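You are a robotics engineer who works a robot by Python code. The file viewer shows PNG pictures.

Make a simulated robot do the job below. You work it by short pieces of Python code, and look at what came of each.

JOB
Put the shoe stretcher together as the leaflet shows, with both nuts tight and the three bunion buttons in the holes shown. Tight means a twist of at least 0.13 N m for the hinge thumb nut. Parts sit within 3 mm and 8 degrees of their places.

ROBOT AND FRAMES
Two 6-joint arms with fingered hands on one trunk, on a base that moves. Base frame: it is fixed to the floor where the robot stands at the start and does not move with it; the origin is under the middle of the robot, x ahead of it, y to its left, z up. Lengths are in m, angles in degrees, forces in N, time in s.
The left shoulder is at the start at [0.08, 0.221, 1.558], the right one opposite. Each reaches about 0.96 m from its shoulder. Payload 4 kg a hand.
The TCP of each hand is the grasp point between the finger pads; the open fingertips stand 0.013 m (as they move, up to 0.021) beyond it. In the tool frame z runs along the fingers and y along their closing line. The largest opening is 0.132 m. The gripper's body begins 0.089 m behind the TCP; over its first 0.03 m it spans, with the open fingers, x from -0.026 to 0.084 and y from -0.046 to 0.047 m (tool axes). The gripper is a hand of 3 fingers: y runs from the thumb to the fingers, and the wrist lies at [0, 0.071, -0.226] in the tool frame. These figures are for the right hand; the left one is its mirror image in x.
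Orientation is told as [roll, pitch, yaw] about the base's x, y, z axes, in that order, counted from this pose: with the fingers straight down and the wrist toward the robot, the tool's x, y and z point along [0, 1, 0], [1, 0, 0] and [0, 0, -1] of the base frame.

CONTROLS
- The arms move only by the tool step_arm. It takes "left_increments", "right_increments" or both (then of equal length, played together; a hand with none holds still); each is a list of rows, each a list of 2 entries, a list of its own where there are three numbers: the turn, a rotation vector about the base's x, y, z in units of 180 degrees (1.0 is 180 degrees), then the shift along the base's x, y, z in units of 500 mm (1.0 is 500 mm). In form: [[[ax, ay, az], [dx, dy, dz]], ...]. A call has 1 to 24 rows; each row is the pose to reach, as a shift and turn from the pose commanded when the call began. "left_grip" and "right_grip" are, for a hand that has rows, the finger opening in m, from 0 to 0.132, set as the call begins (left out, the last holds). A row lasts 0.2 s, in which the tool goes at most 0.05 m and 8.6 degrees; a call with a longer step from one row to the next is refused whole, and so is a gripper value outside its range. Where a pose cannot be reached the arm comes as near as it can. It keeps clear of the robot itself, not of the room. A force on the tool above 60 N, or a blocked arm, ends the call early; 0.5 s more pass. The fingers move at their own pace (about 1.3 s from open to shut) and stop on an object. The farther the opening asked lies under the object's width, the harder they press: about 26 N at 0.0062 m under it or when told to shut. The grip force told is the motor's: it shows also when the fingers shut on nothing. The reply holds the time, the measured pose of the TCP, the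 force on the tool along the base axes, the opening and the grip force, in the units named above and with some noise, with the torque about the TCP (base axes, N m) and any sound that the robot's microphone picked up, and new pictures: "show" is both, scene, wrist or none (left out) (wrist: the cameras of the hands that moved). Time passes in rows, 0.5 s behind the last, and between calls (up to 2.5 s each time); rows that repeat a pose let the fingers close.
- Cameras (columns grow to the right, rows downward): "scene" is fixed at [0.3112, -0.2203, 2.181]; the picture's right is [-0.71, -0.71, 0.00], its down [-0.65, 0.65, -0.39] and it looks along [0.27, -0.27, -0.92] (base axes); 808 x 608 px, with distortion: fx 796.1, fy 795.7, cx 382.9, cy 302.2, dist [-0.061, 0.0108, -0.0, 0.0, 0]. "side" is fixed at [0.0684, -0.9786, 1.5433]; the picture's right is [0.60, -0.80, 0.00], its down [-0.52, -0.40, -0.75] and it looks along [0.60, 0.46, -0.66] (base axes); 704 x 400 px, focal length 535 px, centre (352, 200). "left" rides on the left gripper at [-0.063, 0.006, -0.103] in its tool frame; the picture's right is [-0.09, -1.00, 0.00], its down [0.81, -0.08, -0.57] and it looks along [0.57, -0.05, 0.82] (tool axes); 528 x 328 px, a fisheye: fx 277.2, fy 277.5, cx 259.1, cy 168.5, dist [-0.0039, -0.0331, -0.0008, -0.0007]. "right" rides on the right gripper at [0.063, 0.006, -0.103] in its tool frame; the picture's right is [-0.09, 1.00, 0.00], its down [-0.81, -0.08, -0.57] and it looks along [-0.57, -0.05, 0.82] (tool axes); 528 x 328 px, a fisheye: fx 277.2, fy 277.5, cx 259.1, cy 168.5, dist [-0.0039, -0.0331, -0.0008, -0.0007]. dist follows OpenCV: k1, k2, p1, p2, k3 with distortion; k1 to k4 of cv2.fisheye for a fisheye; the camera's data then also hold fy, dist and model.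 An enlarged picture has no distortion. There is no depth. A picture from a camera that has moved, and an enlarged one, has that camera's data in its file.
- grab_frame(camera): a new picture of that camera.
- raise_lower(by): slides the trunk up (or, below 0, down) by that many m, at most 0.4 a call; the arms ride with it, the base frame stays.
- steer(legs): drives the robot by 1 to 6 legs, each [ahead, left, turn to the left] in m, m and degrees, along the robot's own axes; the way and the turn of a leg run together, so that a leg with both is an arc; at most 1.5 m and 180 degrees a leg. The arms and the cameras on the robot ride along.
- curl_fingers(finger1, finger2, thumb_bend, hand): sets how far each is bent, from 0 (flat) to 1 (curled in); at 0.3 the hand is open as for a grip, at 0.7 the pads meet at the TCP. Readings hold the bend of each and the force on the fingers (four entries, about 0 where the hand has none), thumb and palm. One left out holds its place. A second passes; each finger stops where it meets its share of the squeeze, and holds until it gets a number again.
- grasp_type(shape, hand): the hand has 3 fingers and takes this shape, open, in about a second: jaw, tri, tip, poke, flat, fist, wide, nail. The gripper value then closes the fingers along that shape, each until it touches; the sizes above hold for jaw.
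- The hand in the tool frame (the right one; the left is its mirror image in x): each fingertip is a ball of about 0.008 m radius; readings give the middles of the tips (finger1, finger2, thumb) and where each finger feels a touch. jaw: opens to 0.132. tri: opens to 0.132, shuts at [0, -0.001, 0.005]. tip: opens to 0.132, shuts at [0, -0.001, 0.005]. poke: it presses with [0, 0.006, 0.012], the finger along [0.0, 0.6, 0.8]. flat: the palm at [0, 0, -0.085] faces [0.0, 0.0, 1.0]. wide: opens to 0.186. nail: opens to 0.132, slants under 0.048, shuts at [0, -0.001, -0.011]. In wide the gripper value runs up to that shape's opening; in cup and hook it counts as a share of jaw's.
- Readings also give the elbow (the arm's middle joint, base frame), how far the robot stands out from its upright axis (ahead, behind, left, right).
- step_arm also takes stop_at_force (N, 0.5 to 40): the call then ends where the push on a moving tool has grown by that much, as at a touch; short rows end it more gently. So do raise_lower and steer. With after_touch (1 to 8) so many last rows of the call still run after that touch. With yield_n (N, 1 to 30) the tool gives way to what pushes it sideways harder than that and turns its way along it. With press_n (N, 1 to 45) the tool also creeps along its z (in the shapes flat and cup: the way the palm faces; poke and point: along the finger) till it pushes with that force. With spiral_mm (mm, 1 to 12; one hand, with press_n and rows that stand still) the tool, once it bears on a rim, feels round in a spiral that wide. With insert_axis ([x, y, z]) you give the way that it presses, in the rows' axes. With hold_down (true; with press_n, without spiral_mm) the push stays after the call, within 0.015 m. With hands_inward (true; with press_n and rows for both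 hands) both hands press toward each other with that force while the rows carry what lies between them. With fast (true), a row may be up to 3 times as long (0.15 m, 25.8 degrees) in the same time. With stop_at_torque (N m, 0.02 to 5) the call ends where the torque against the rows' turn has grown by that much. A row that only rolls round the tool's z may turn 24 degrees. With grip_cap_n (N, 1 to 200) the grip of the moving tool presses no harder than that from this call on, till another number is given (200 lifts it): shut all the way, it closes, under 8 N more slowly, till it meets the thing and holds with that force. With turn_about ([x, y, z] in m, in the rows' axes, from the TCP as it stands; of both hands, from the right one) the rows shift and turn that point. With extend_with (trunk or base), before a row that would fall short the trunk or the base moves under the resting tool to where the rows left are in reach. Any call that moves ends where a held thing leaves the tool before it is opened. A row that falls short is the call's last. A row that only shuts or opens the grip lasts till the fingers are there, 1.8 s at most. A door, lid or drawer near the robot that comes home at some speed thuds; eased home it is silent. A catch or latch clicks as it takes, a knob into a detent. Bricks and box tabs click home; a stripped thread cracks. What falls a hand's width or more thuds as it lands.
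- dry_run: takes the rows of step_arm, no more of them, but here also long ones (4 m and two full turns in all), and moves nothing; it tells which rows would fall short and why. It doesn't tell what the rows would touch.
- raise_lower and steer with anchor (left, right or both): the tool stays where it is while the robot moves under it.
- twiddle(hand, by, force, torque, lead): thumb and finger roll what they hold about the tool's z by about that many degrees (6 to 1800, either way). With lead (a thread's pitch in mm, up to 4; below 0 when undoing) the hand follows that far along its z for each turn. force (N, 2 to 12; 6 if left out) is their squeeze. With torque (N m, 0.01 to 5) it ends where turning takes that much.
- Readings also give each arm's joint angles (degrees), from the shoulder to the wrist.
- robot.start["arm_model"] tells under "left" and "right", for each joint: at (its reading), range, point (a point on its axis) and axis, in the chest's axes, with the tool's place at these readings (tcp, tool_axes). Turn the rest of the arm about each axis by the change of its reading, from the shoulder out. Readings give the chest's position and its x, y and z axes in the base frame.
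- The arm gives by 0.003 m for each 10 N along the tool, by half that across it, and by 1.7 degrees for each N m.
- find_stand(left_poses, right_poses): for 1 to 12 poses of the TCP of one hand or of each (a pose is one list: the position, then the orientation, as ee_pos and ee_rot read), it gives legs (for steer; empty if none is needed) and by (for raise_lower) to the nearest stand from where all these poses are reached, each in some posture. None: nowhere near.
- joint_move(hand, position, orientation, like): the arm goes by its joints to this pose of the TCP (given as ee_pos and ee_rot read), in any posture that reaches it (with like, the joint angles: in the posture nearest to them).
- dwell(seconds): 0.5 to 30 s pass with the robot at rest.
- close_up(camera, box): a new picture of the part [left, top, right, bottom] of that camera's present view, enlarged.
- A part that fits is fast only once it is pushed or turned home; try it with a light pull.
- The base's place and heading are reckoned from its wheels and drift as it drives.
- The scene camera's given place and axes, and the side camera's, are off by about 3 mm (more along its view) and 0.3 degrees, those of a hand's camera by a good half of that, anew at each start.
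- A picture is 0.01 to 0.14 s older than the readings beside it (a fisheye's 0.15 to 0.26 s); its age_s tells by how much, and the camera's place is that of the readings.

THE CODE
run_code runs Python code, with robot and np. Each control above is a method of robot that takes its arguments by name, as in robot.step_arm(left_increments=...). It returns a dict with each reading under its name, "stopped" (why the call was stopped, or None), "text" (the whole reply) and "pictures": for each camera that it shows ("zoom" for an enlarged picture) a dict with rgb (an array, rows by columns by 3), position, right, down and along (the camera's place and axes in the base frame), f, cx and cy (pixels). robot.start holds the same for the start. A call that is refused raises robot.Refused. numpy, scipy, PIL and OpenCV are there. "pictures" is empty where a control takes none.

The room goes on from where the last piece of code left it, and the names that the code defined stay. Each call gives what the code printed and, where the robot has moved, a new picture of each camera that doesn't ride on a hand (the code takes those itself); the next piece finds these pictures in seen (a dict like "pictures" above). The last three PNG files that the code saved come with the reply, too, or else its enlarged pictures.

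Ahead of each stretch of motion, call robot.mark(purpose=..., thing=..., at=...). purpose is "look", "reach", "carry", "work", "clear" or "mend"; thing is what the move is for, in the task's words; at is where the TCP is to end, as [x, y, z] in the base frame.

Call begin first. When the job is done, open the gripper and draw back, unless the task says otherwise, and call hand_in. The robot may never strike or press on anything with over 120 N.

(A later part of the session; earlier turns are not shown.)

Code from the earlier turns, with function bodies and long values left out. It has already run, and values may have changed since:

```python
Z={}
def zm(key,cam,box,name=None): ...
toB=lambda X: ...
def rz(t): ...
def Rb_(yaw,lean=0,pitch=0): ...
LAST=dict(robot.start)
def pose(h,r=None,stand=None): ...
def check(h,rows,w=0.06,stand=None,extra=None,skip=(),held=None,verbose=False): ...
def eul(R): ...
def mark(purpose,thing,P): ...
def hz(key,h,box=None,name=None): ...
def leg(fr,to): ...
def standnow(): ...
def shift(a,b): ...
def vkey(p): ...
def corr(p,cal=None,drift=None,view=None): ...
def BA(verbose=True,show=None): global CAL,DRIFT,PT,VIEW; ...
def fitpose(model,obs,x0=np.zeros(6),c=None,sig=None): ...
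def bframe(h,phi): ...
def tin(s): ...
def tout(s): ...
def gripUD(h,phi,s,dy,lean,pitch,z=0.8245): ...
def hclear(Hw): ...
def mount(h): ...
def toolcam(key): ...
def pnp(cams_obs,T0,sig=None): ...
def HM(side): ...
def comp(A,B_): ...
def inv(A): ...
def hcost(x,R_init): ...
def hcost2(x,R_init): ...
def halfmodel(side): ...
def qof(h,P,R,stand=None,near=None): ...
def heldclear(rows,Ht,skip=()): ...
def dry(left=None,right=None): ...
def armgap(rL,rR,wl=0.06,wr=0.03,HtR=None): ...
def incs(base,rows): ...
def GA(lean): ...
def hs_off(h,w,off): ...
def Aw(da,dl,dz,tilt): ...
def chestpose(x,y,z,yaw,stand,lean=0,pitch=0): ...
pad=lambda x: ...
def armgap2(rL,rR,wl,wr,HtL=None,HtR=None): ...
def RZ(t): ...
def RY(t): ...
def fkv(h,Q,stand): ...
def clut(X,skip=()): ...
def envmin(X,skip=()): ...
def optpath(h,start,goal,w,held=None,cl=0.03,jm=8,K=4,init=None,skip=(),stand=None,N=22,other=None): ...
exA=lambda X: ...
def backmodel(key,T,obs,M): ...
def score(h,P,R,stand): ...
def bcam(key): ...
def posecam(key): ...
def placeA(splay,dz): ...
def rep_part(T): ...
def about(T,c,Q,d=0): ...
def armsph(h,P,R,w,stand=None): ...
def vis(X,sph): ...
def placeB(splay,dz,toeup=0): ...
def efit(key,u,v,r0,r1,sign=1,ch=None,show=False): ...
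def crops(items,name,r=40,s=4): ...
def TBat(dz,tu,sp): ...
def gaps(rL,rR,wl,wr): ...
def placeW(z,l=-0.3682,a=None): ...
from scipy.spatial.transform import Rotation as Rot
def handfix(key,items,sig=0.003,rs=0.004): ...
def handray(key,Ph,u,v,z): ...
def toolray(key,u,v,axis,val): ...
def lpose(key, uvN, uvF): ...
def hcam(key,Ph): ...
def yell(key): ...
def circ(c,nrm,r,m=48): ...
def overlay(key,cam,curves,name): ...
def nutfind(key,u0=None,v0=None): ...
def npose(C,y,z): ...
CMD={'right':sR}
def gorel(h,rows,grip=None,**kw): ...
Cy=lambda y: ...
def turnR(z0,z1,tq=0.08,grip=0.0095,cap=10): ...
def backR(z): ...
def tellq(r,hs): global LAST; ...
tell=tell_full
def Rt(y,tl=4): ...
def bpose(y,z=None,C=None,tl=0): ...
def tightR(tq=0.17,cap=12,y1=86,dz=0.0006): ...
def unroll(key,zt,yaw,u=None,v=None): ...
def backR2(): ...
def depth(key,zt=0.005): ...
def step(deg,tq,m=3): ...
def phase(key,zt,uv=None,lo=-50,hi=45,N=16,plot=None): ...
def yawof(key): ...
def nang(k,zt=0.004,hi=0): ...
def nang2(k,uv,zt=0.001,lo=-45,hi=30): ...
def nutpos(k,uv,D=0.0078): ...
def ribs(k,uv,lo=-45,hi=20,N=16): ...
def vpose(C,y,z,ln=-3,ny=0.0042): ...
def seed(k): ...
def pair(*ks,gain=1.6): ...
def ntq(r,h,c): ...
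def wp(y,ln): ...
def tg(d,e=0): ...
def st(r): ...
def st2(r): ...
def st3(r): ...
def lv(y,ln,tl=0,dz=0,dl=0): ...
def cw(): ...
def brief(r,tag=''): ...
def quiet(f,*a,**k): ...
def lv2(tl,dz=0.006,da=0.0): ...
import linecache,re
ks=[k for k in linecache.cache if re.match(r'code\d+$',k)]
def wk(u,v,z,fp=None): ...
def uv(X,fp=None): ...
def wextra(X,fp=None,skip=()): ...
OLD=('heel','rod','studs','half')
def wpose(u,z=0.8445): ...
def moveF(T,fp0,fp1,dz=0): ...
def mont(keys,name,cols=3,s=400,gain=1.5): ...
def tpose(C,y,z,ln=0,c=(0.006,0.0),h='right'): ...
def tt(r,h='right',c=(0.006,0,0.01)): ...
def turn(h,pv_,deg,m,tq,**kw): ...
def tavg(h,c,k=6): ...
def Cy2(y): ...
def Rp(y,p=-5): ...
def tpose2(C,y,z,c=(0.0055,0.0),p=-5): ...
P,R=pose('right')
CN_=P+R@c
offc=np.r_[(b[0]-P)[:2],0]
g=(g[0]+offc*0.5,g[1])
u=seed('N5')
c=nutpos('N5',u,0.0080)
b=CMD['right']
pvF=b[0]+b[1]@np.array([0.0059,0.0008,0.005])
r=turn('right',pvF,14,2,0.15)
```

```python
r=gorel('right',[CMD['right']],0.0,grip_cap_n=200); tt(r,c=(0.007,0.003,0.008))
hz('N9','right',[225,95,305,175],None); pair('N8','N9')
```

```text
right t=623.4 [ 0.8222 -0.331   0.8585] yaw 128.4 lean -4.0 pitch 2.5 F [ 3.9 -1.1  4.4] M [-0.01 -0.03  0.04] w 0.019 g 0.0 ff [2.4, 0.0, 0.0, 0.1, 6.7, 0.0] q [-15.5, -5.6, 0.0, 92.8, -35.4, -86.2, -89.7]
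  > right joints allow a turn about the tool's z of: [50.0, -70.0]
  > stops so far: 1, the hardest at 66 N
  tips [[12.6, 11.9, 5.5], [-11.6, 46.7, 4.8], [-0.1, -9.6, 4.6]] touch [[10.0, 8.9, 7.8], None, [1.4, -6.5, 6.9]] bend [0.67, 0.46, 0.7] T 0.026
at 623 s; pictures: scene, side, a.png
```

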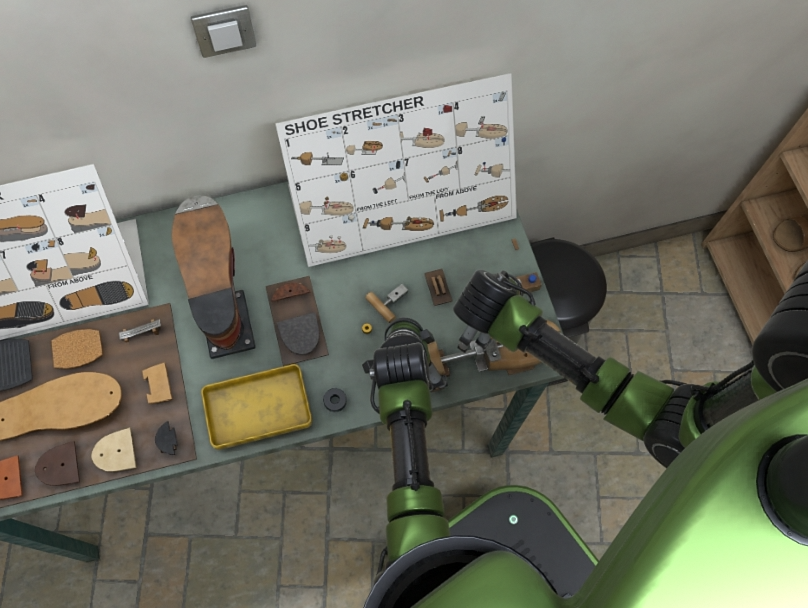

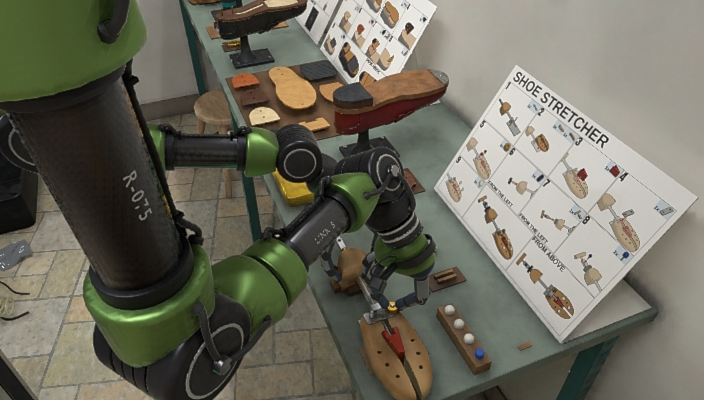

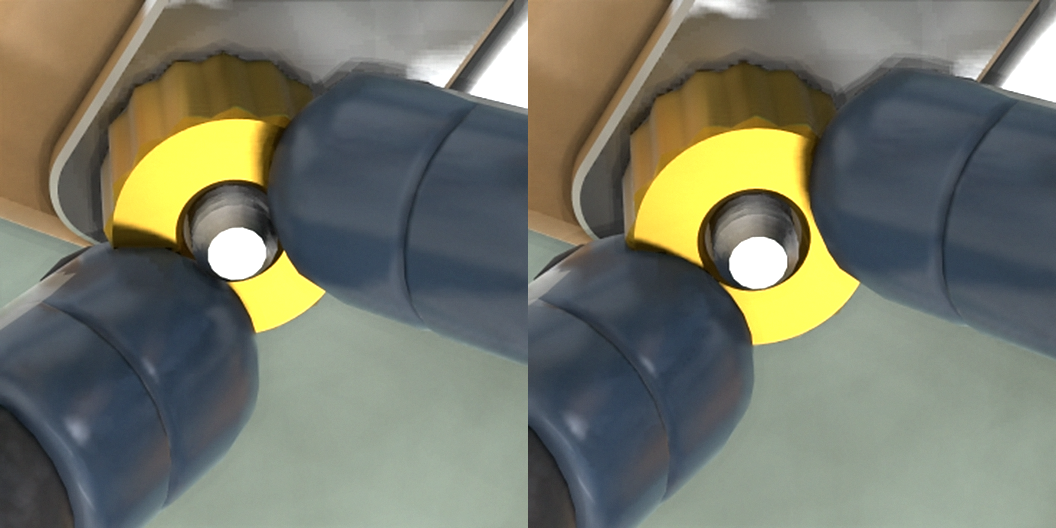

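```python
r=tell(robot.dwell(seconds=1.0),['right']); tt(r,c=(0.007,0.003,0.008))
hz('N10','right',[225,95,305,175],None); pair('N9','N10')
```

```text
right t=624.4 [ 0.8222 -0.331   0.8585] yaw 128.4 lean -4.0 pitch 2.5 F [ 4.2 -0.6  4.4] M [-0.02 -0.02  0.08] w 0.0116 g 0.0 ff [2.5, 0.0, 0.0, 0.1, 6.6, 0.0] q [-15.5, -5.6, 0.0, 92.8, -35.4, -86.2, -89.7]
  > stops so far: 1, the hardest at 66 N
  tips [[12.6, 11.9, 5.5], [-11.7, 33.5, 6.3], [-0.1, -9.6, 4.6]] touch [[9.7, 8.6, 7.4], None, [2.1, -6.0, 7.0]] bend [0.67, 0.55, 0.7] T 0.070
at 624 s; pictures: scene, side, a.png
```

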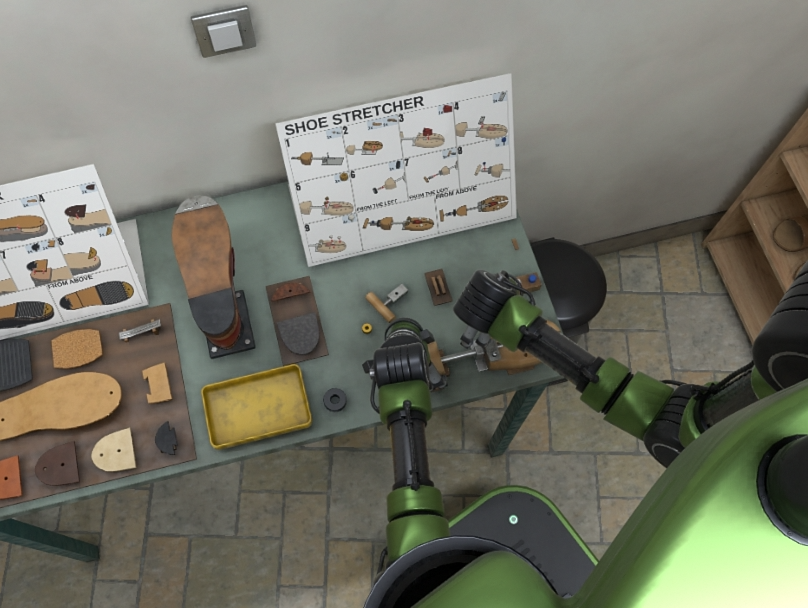

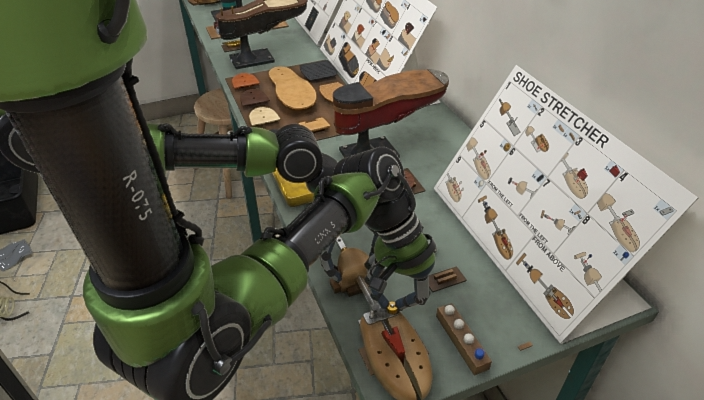

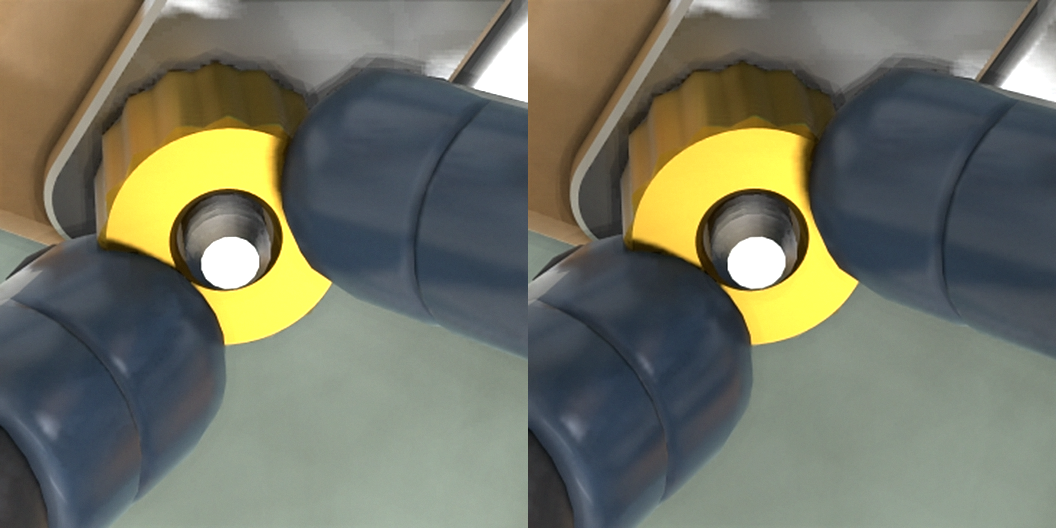

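```python
r=tell(robot.dwell(seconds=2.0),['right']); tt(r,c=(0.007,0.003,0.008))
hz('N10','right',[225,95,305,175],None); pair('N9','N10')
```

```text
right t=626.4 [ 0.8227 -0.3313  0.8587] yaw 128.4 lean -4.0 pitch 2.5 F [ 5.5 -1.1  4.6] M [-0.03 -0.01  0.05] w 0.0 g 20.1 ff [12.5, 0.1, 0.0, 0.0, 18.8, 0.1] q [-15.5, -5.5, 0.0, 92.8, -35.4, -86.2, -89.7]
  > stops so far: 1, the hardest at 66 N
  tips [[12.6, 11.0, 4.6], [-12.8, -0.6, 1.8], [0.4, -6.9, 4.0]] touch [[11.8, 8.9, 8.6], None, [3.0, -6.1, 9.6]] bend [0.69, 0.74, 0.7] T 0.034
at 626 s; pictures: scene, side, a.png
```

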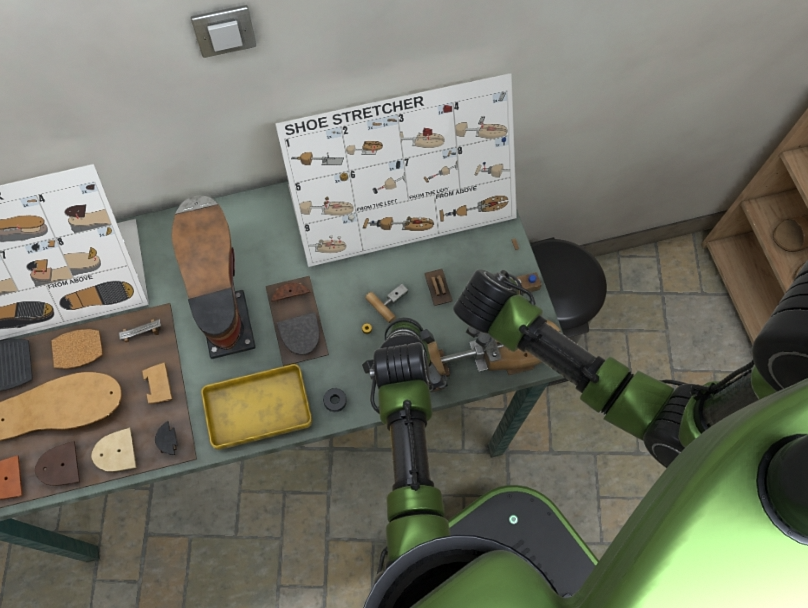

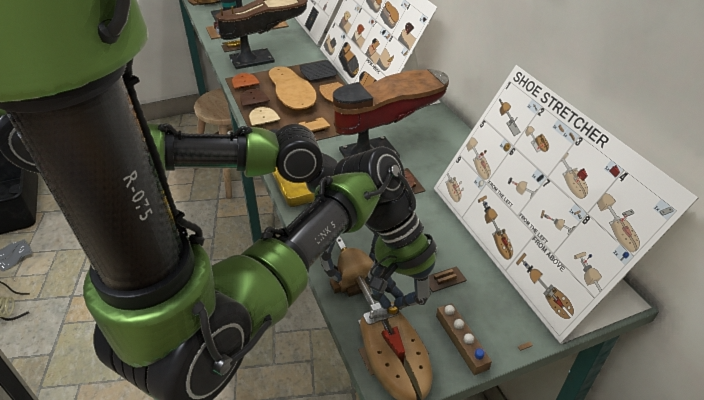

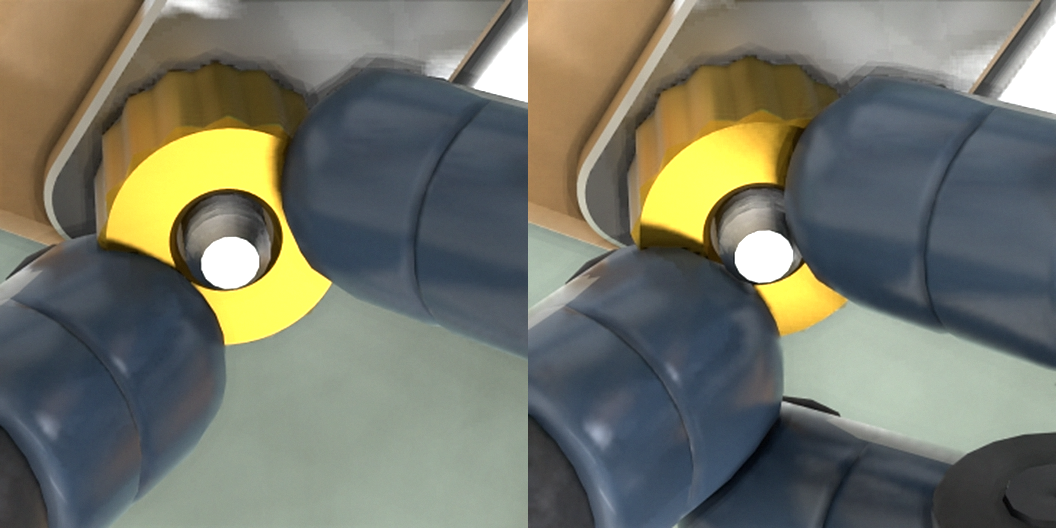

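```python
r=turn('right',pvF,14,2,0.2); tt(r,c=(0.0075,0.002,0.008))
hz('N11','right',[225,95,305,175],None); pair('N10','N11')
```

```text
right t=627.4 [ 0.8246 -0.3333  0.8599] yaw 114.4 lean -4.6 pitch 1.4 F [ 9.9 -0.4  3.8] M [ 0.05 -0.07  0.16] w 0.0 g 26.0 ff [18.1, 0.0, 0.1, 0.1, 27.2, 0.1] q [-15.2, -3.7, 0.0, 91.0, -34.7, -93.9, -78.4]
  > right joints allow a turn about the tool's z of: [40.0, -80.0]
  > stops so far: 1, the hardest at 66 N
  tips [[11.7, 9.7, 5.0], [-12.2, -1.8, 1.0], [0.4, -6.9, 4.0]] touch [[10.3, 7.4, 9.7], None, [2.8, -6.9, 11.0]] bend [0.69, 0.75, 0.7] T 0.150
at 627 s; pictures: scene, side, a.png
```

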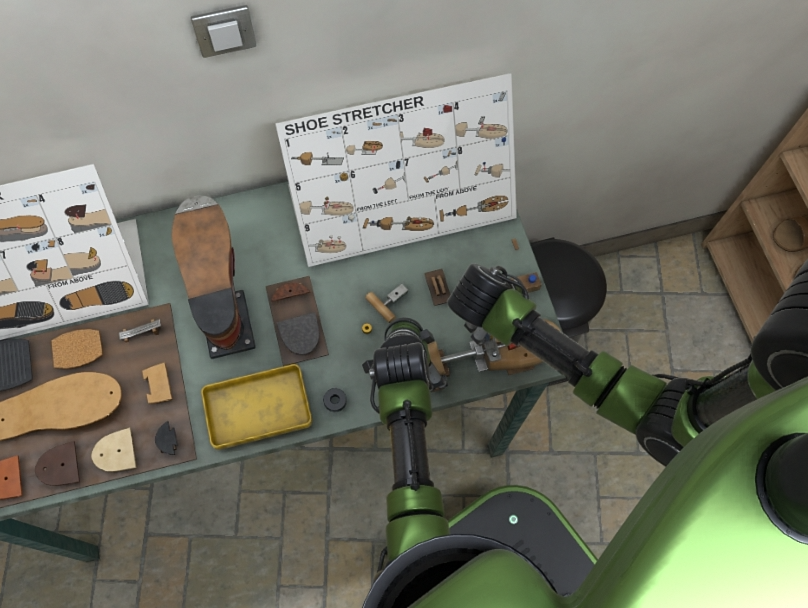

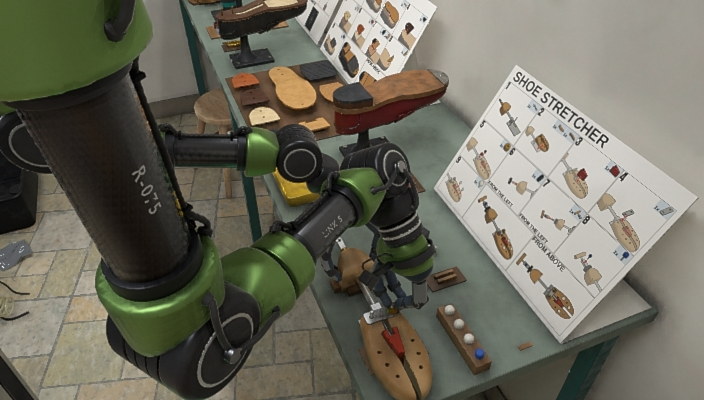

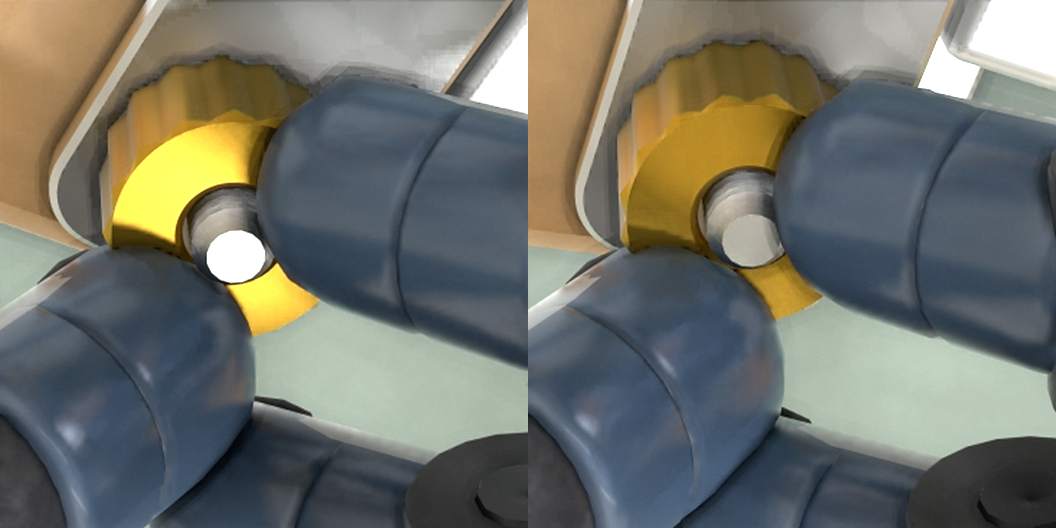

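```python
tavg('right',(0.009,0.001,0.009),6)
hz('N12','right',[225,95,305,175],None); pair('N11','N12')
```

```text
T [0.106 0.115 0.104 0.148 0.127 0.139] mean 0.123 F [9.4 0.1 3.4] [18.8, 0.0, 0.0, 0.1, 27.9, 0.0]
at 630 s; pictures: scene, side, a.png
```

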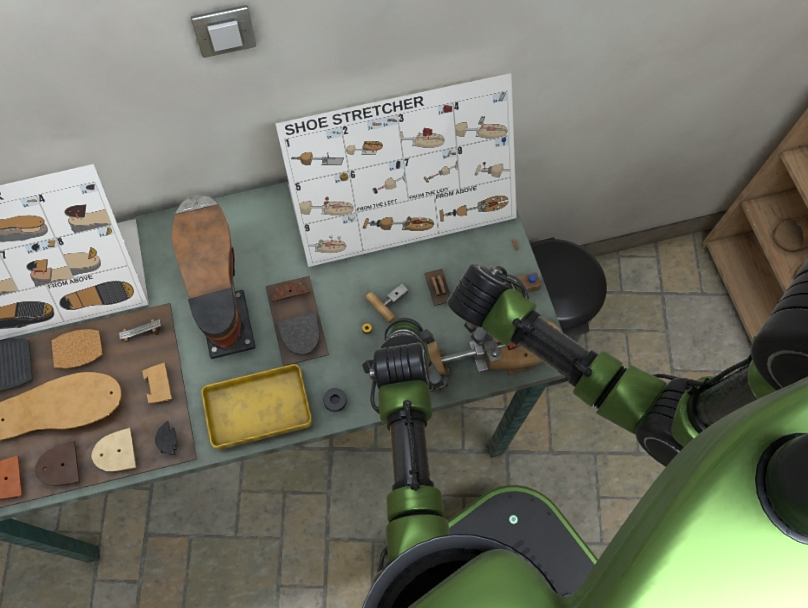

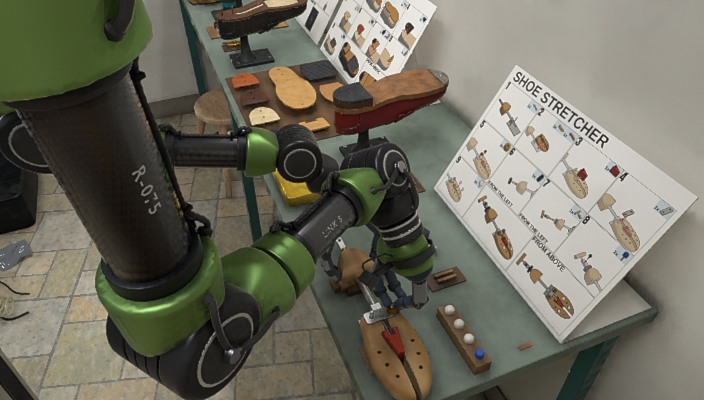

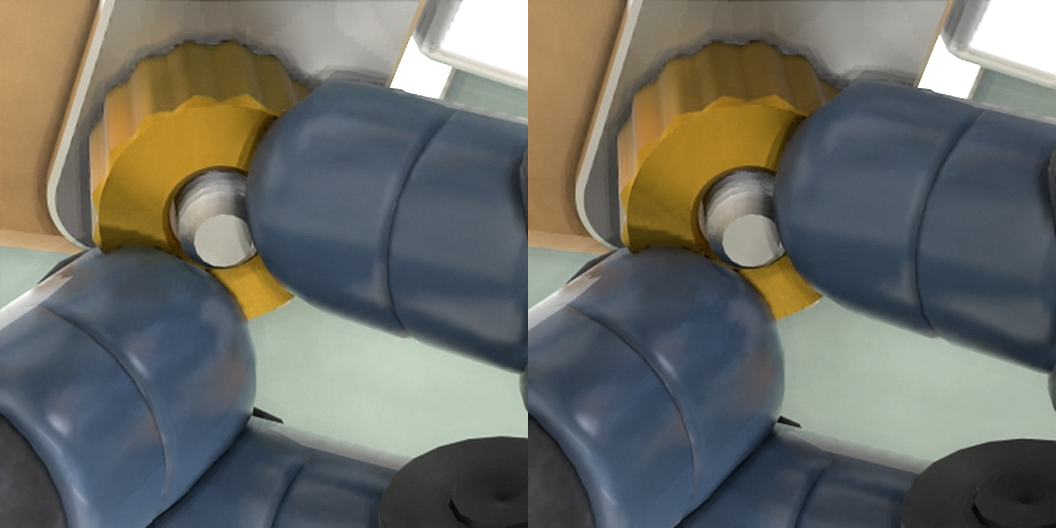

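```python
r=turn('right',pvF,12,2,0.08); tt(r,c=(0.009,0.001,0.009))
hz('N13','right',[225,95,305,175],None); pair('N12','N13')
```

```text
right t=631.3 [ 0.8247 -0.3349  0.8594] yaw 102.6 lean -4.7 pitch 0.5 F [10.3 -2.4  3.1] M [ 0.02 -0.05  0.18] w 0.0 g 26.5 ff [17.9, 0.1, 0.1, 0.1, 30.0, 0.0] q [-14.4, -2.2, 0.0, 89.4, -32.9, -99.9, -69.2]
  > right joints allow a turn about the tool's z of: [30.0, -90.0]
  > stops so far: 1, the hardest at 66 N
  tips [[11.7, 9.7, 5.0], [-12.1, -2.0, -0.3], [0.4, -6.9, 4.0]] touch [[10.4, 7.6, 9.4], None, [3.1, -6.8, 11.2]] bend [0.69, 0.75, 0.7] T 0.155
at 631 s; pictures: scene, side, a.png
```

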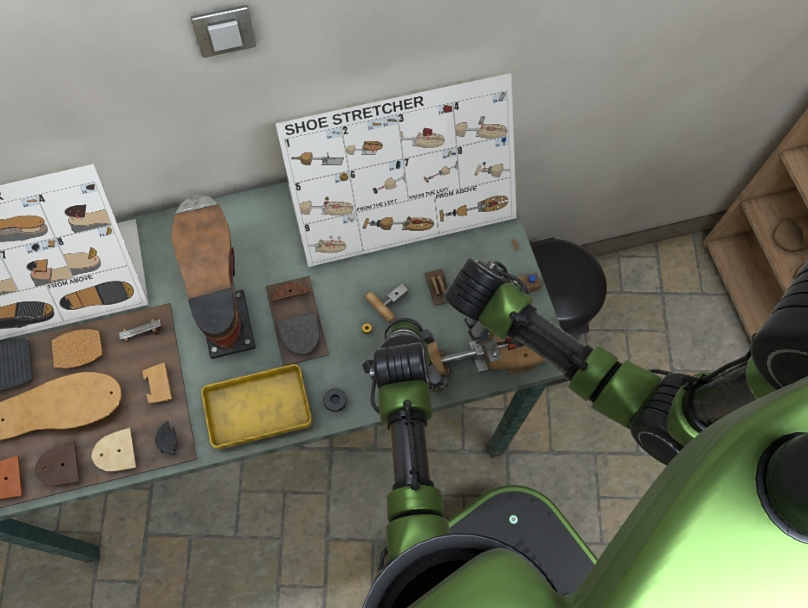

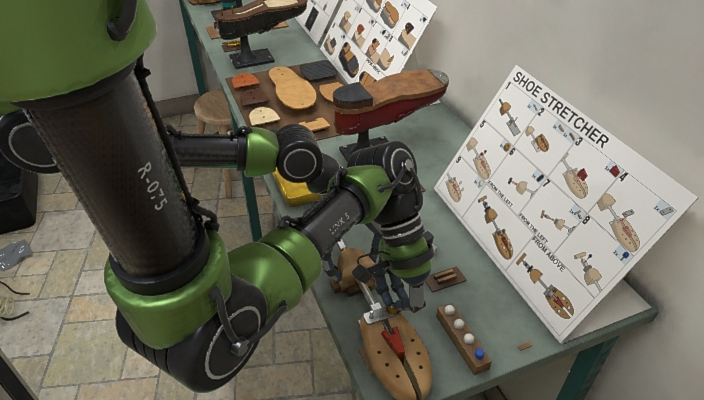

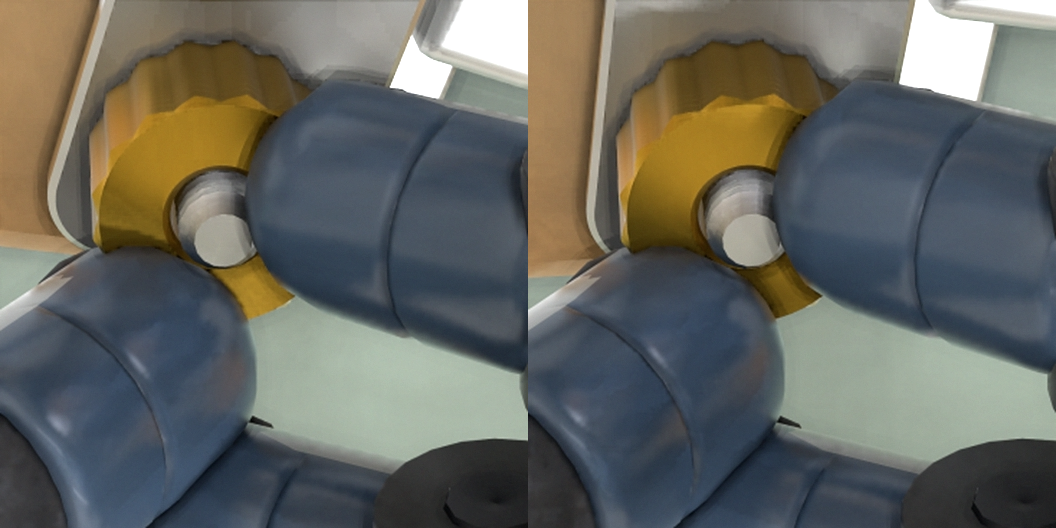

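```python
r=turn('right',pvF,14,2,0.08); tt(r,c=(0.009,0.001,0.009))
hz('N14','right',[225,95,305,175],None); pair('N13','N14'); tavg('right',(0.009,0.001,0.009),4)
```

```text
right t=632.1 [ 0.8268 -0.3377  0.8591] yaw 88.4 lean -5.0 pitch -1.2 F [13.9 -2.6  4. ] M [ 0.04 -0.2   0.16] w 0.0001 g 25.8 ff [19.9, 0.1, 0.0, 0.0, 32.7, 0.0] q [-13.3, -0.8, 0.0, 87.9, -29.7, -106.3, -57.5]
  > right joints allow a turn about the tool's z of: [20.0, -110.0]
  > stops so far: 1, the hardest at 66 N
  tips [[11.7, 9.7, 5.0], [-12.1, -2.0, -0.3], [0.4, -6.9, 4.0]] touch [[11.7, 7.9, 9.9], None, [3.5, -6.9, 12.4]] bend [0.69, 0.75, 0.71] T 0.166
T [0.15  0.173 0.137 0.178] mean 0.159 F [13.9 -2.8  3.7] [20.0, 0.0, 0.0, 0.0, 32.7, 0.1]
at 634 s; pictures: scene, side, a.png
```

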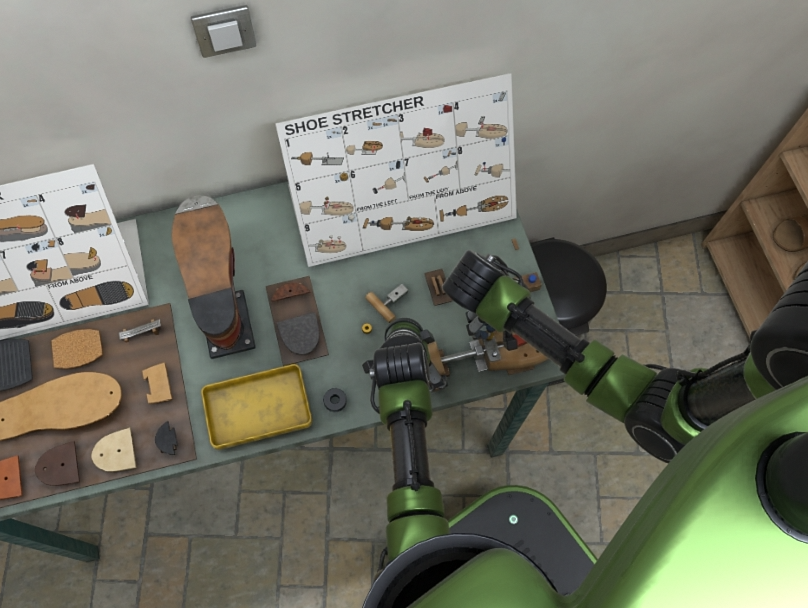

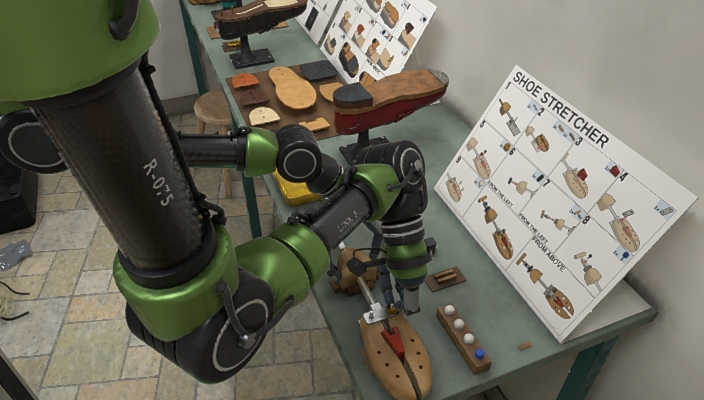

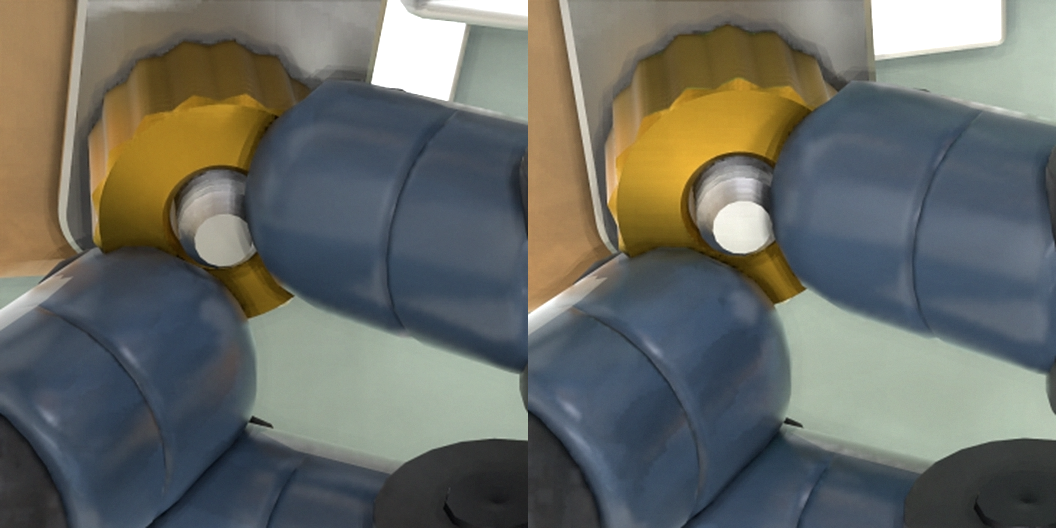

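```python
for z in (0.005,0.006,0.007): print(toolray('N14',208,200,2,z)*1000)
c=toolray('N14',208,200,2,0.0062); r=LAST
P,R=pose('right'); F=toB(r['right_force']); print('correction',-np.cross(R@(c-np.array([0.009,0.001,0.009])),F)[2])
# sensor bias from free-air readings stored with pictures
B_=[]
for k in Z:
    r_=Z[k].get('r')
    if r_ and 'right_force' in r_ and r_['time']>100 and max(r_['right_finger forces'])<0.4 and np.linalg.norm(r_['right_force'])<1.3: B_.append((r_['time'],r_['right_moment'][2]))
B_=np.array(sorted(set(B_))); print(len(B_),B_[:,1].mean(),B_[:,1].std()); print(B_[-14:].T)
```

```text
[11.801  0.108  5.   ]
[11.3188  0.0492  6.    ]
[10.8365 -0.0096  7.    ]
correction -0.022467296364280406
31 -0.005161290322580645 0.01775659218648114
[[315.8  327.8  335.   354.4  365.5  373.8  384.7  387.5  563.3  598.3  599.6  602.4  612.8  619.6 ]
 [ -0.03   0.    -0.03   0.    -0.01   0.    -0.02   0.    -0.01  -0.02  -0.03  -0.01  -0.04  -0.01]]
at 634 s; pictures: none, as the robot has not moved
```

```python
print('left F',toB(LAST['left_force']),'M',toB(LAST['left_moment']),LAST['left_finger forces'],pose('left')[0],eul(pose('left')[1]))
zm('O1','side',[350,280,450,400],'j1.png'); zm('O2','scene',[420,310,560,400],'j2.png'); hz('O3','left',None,'j3.png')
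```

```text
left F [-4.5749  2.6439  0.    ] M [ 0.0218 -0.0568 -0.07  ] [11.8, 15.6, 0.0, 0.0, 23.2, 0.0] [ 0.7979 -0.2202  0.8359] yaw -176.5 lean 19.8 pitch 0.3
at 634 s; pictures: j1.png, j2.png, j3.png
```

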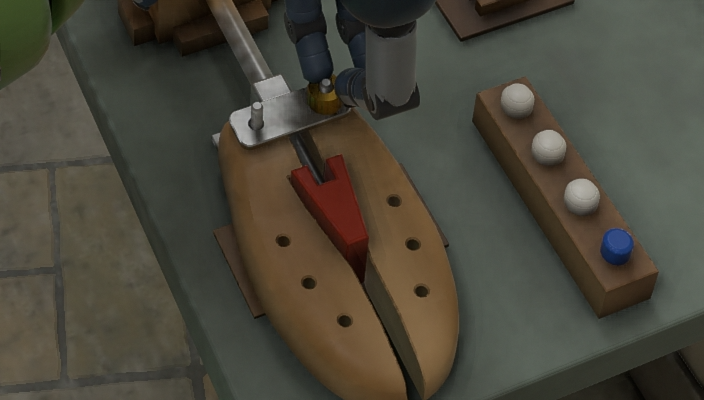

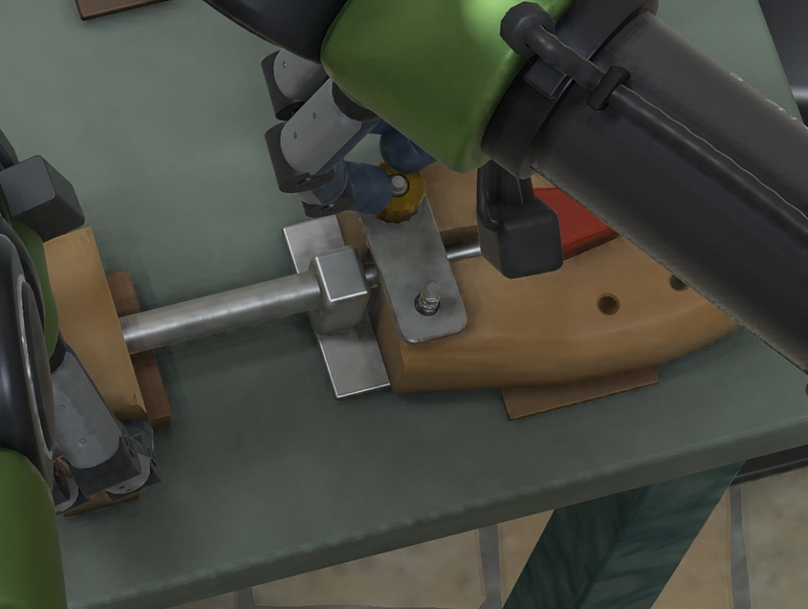

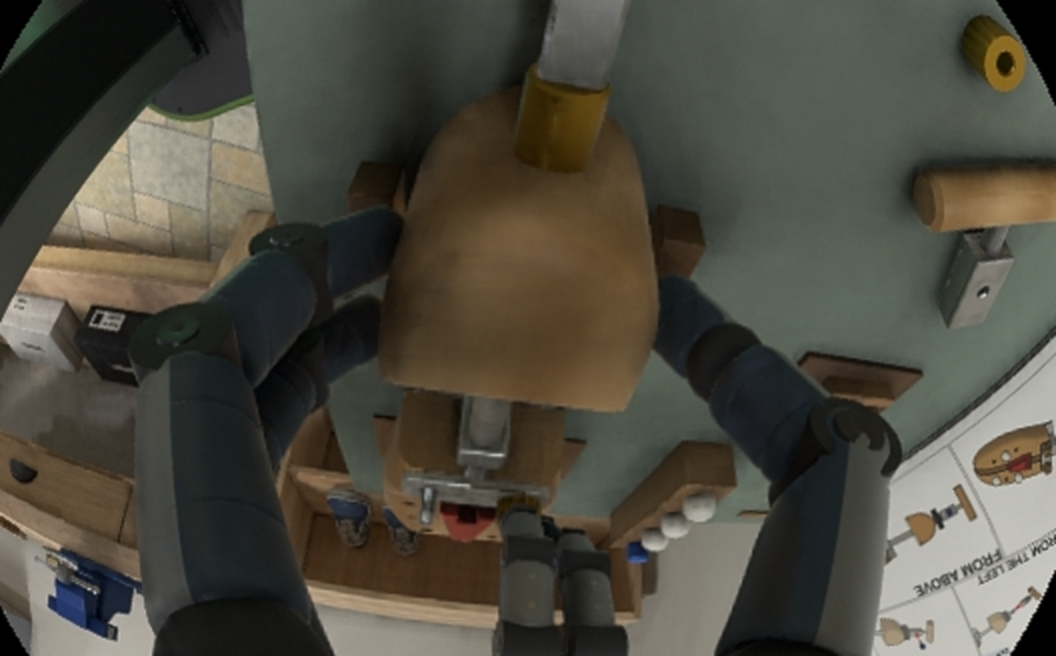

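```python
b=CMD['right']; xh=b[1][:,0]*[1,1,0]
rows=[about(b,pvF,rz(-d),xh*s) for d,s in ((0.5,0.002),(5,0.0022),(10,0.0022),(14,0.0022))]
check('right',rows,0.02,skip=OLD)
if dry(right=rows):
    r=gorel('right',rows,stop_at_torque=0.12); tt(r,c=(0.0105,0.0,0.009))
    hz('N15','right',[225,95,305,175],None); pair('N14','N15')
```

```text
right 4 rows; margin 3, min elbow 86, max dq 4, clearance (0.0432, 'table', 28, 0) end q [ -12.    1.   86.  -24. -112.  -46.]
every row is in reach
right t=635.4 [ 0.8255 -0.3394  0.8598] yaw 74.3 lean -4.6 pitch -2.4 F [16.7 -4.7  4. ] M [ 0.03 -0.23  0.15] w 0.0 g 25.7 ff [22.1, 0.0, 0.1, 0.0, 36.0, 0.1] q [-11.8, 0.3, 0.0, 86.7, -25.0, -112.0, -45.5]
  > right joints allow a turn about the tool's z of: [0.0, -120.0]
  > stops so far: 1, the hardest at 66 N
  tips [[11.7, 9.7, 5.0], [-12.1, -2.0, -0.3], [0.1, -6.7, 3.4]] touch [[10.7, 8.2, 9.9], None, [3.1, -6.1, 12.0]] bend [0.69, 0.75, 0.71] T 0.164
at 635 s; pictures: scene, side, a.png
```

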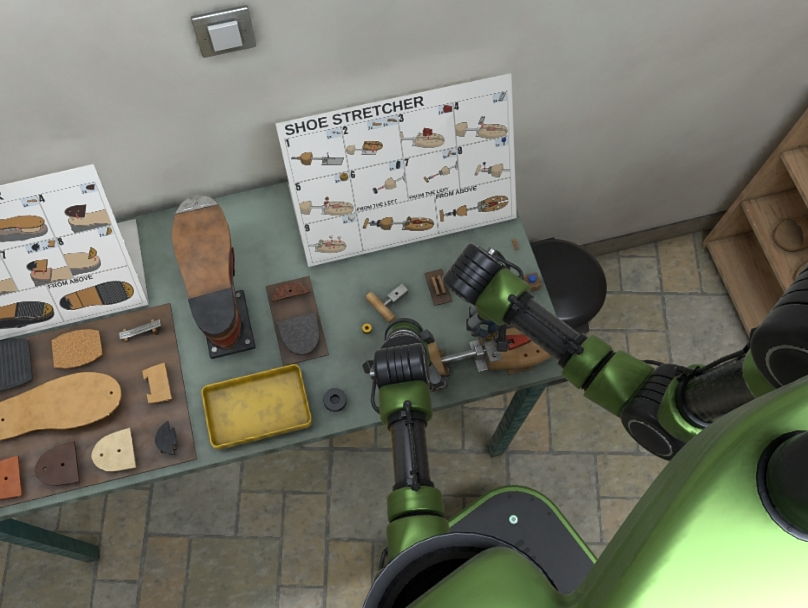

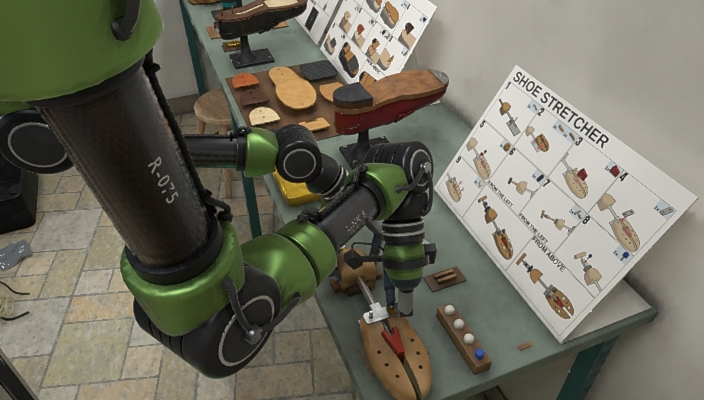

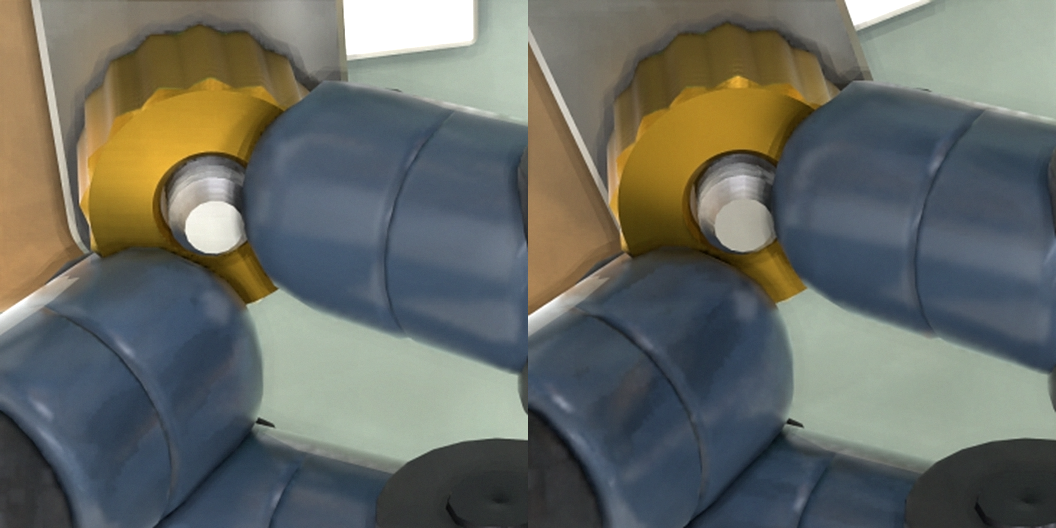

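```python
tavg('right',(0.0105,0.0,0.009),3)
zm('P1','scene',[345,280,420,345],'j1.png'); zm('P2','side',[370,205,445,265],'j2.png'); hz('P3','left',[420,0,528,170],'j3.png')
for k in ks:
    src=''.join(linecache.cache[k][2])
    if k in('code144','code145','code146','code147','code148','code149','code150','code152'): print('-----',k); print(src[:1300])
```

```text
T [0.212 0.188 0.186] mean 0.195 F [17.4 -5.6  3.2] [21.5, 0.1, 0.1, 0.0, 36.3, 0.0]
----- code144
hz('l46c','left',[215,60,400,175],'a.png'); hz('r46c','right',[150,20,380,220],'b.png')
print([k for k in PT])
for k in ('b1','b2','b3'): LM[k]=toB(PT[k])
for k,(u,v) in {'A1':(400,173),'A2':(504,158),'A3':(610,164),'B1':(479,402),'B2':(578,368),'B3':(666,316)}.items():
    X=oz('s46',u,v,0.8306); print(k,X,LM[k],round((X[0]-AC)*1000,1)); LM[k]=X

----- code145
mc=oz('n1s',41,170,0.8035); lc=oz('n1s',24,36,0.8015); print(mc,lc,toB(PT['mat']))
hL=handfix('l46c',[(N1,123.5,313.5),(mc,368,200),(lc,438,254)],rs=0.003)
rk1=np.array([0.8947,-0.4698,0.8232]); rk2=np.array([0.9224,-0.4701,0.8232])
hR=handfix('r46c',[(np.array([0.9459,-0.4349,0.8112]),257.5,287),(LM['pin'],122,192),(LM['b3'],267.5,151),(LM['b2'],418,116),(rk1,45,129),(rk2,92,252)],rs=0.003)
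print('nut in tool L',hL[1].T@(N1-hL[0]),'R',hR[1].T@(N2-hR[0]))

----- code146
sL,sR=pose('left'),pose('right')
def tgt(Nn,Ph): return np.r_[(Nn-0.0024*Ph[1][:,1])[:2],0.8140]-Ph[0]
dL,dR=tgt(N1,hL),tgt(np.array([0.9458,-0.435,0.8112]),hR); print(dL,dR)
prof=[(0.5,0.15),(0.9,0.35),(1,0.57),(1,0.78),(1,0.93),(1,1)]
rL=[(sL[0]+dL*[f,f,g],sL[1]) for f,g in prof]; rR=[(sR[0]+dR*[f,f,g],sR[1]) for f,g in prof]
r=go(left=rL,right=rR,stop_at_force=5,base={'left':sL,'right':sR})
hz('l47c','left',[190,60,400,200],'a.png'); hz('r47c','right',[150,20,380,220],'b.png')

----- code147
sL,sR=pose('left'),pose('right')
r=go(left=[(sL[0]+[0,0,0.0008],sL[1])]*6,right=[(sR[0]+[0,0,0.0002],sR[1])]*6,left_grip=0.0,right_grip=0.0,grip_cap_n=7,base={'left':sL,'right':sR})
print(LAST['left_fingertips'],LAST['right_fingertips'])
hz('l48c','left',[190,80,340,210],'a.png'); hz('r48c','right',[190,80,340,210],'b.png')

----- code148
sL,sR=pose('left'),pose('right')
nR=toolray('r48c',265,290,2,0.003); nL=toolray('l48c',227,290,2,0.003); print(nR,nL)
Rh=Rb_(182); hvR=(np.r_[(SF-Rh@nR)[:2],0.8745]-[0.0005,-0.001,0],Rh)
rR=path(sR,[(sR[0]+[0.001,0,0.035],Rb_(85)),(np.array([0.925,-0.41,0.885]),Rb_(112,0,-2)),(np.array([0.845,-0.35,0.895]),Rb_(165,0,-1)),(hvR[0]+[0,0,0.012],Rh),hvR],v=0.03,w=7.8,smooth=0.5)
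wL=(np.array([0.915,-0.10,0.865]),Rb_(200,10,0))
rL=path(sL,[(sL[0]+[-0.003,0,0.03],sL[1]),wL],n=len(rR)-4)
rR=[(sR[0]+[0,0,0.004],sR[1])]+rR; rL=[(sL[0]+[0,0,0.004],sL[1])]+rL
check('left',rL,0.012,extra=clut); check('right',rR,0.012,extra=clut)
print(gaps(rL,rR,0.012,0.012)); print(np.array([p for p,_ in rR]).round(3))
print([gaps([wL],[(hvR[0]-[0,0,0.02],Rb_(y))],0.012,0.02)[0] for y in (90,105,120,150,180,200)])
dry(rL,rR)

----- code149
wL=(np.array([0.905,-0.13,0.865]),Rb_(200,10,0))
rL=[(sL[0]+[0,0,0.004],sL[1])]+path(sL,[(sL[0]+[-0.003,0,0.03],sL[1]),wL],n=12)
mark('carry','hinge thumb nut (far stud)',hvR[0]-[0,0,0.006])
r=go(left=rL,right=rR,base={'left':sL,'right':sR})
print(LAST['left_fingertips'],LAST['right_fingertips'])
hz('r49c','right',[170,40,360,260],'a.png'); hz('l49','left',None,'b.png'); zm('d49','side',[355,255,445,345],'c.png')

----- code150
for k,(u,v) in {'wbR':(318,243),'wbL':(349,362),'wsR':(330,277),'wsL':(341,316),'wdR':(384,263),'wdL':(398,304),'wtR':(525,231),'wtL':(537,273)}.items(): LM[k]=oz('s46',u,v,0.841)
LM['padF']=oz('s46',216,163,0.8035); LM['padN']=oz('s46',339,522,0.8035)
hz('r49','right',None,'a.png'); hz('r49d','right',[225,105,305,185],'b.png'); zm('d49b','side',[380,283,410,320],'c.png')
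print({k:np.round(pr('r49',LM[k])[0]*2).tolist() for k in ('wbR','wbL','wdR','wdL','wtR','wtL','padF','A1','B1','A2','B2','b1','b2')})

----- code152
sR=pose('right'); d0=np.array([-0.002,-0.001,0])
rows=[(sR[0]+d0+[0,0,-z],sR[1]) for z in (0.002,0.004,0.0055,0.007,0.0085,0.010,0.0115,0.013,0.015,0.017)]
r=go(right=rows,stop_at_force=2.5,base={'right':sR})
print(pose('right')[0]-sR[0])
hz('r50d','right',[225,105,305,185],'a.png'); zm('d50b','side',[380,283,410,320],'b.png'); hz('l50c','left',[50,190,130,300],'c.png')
at 637 s; pictures: scene, side, j1.png, j2.png, j3.png
```

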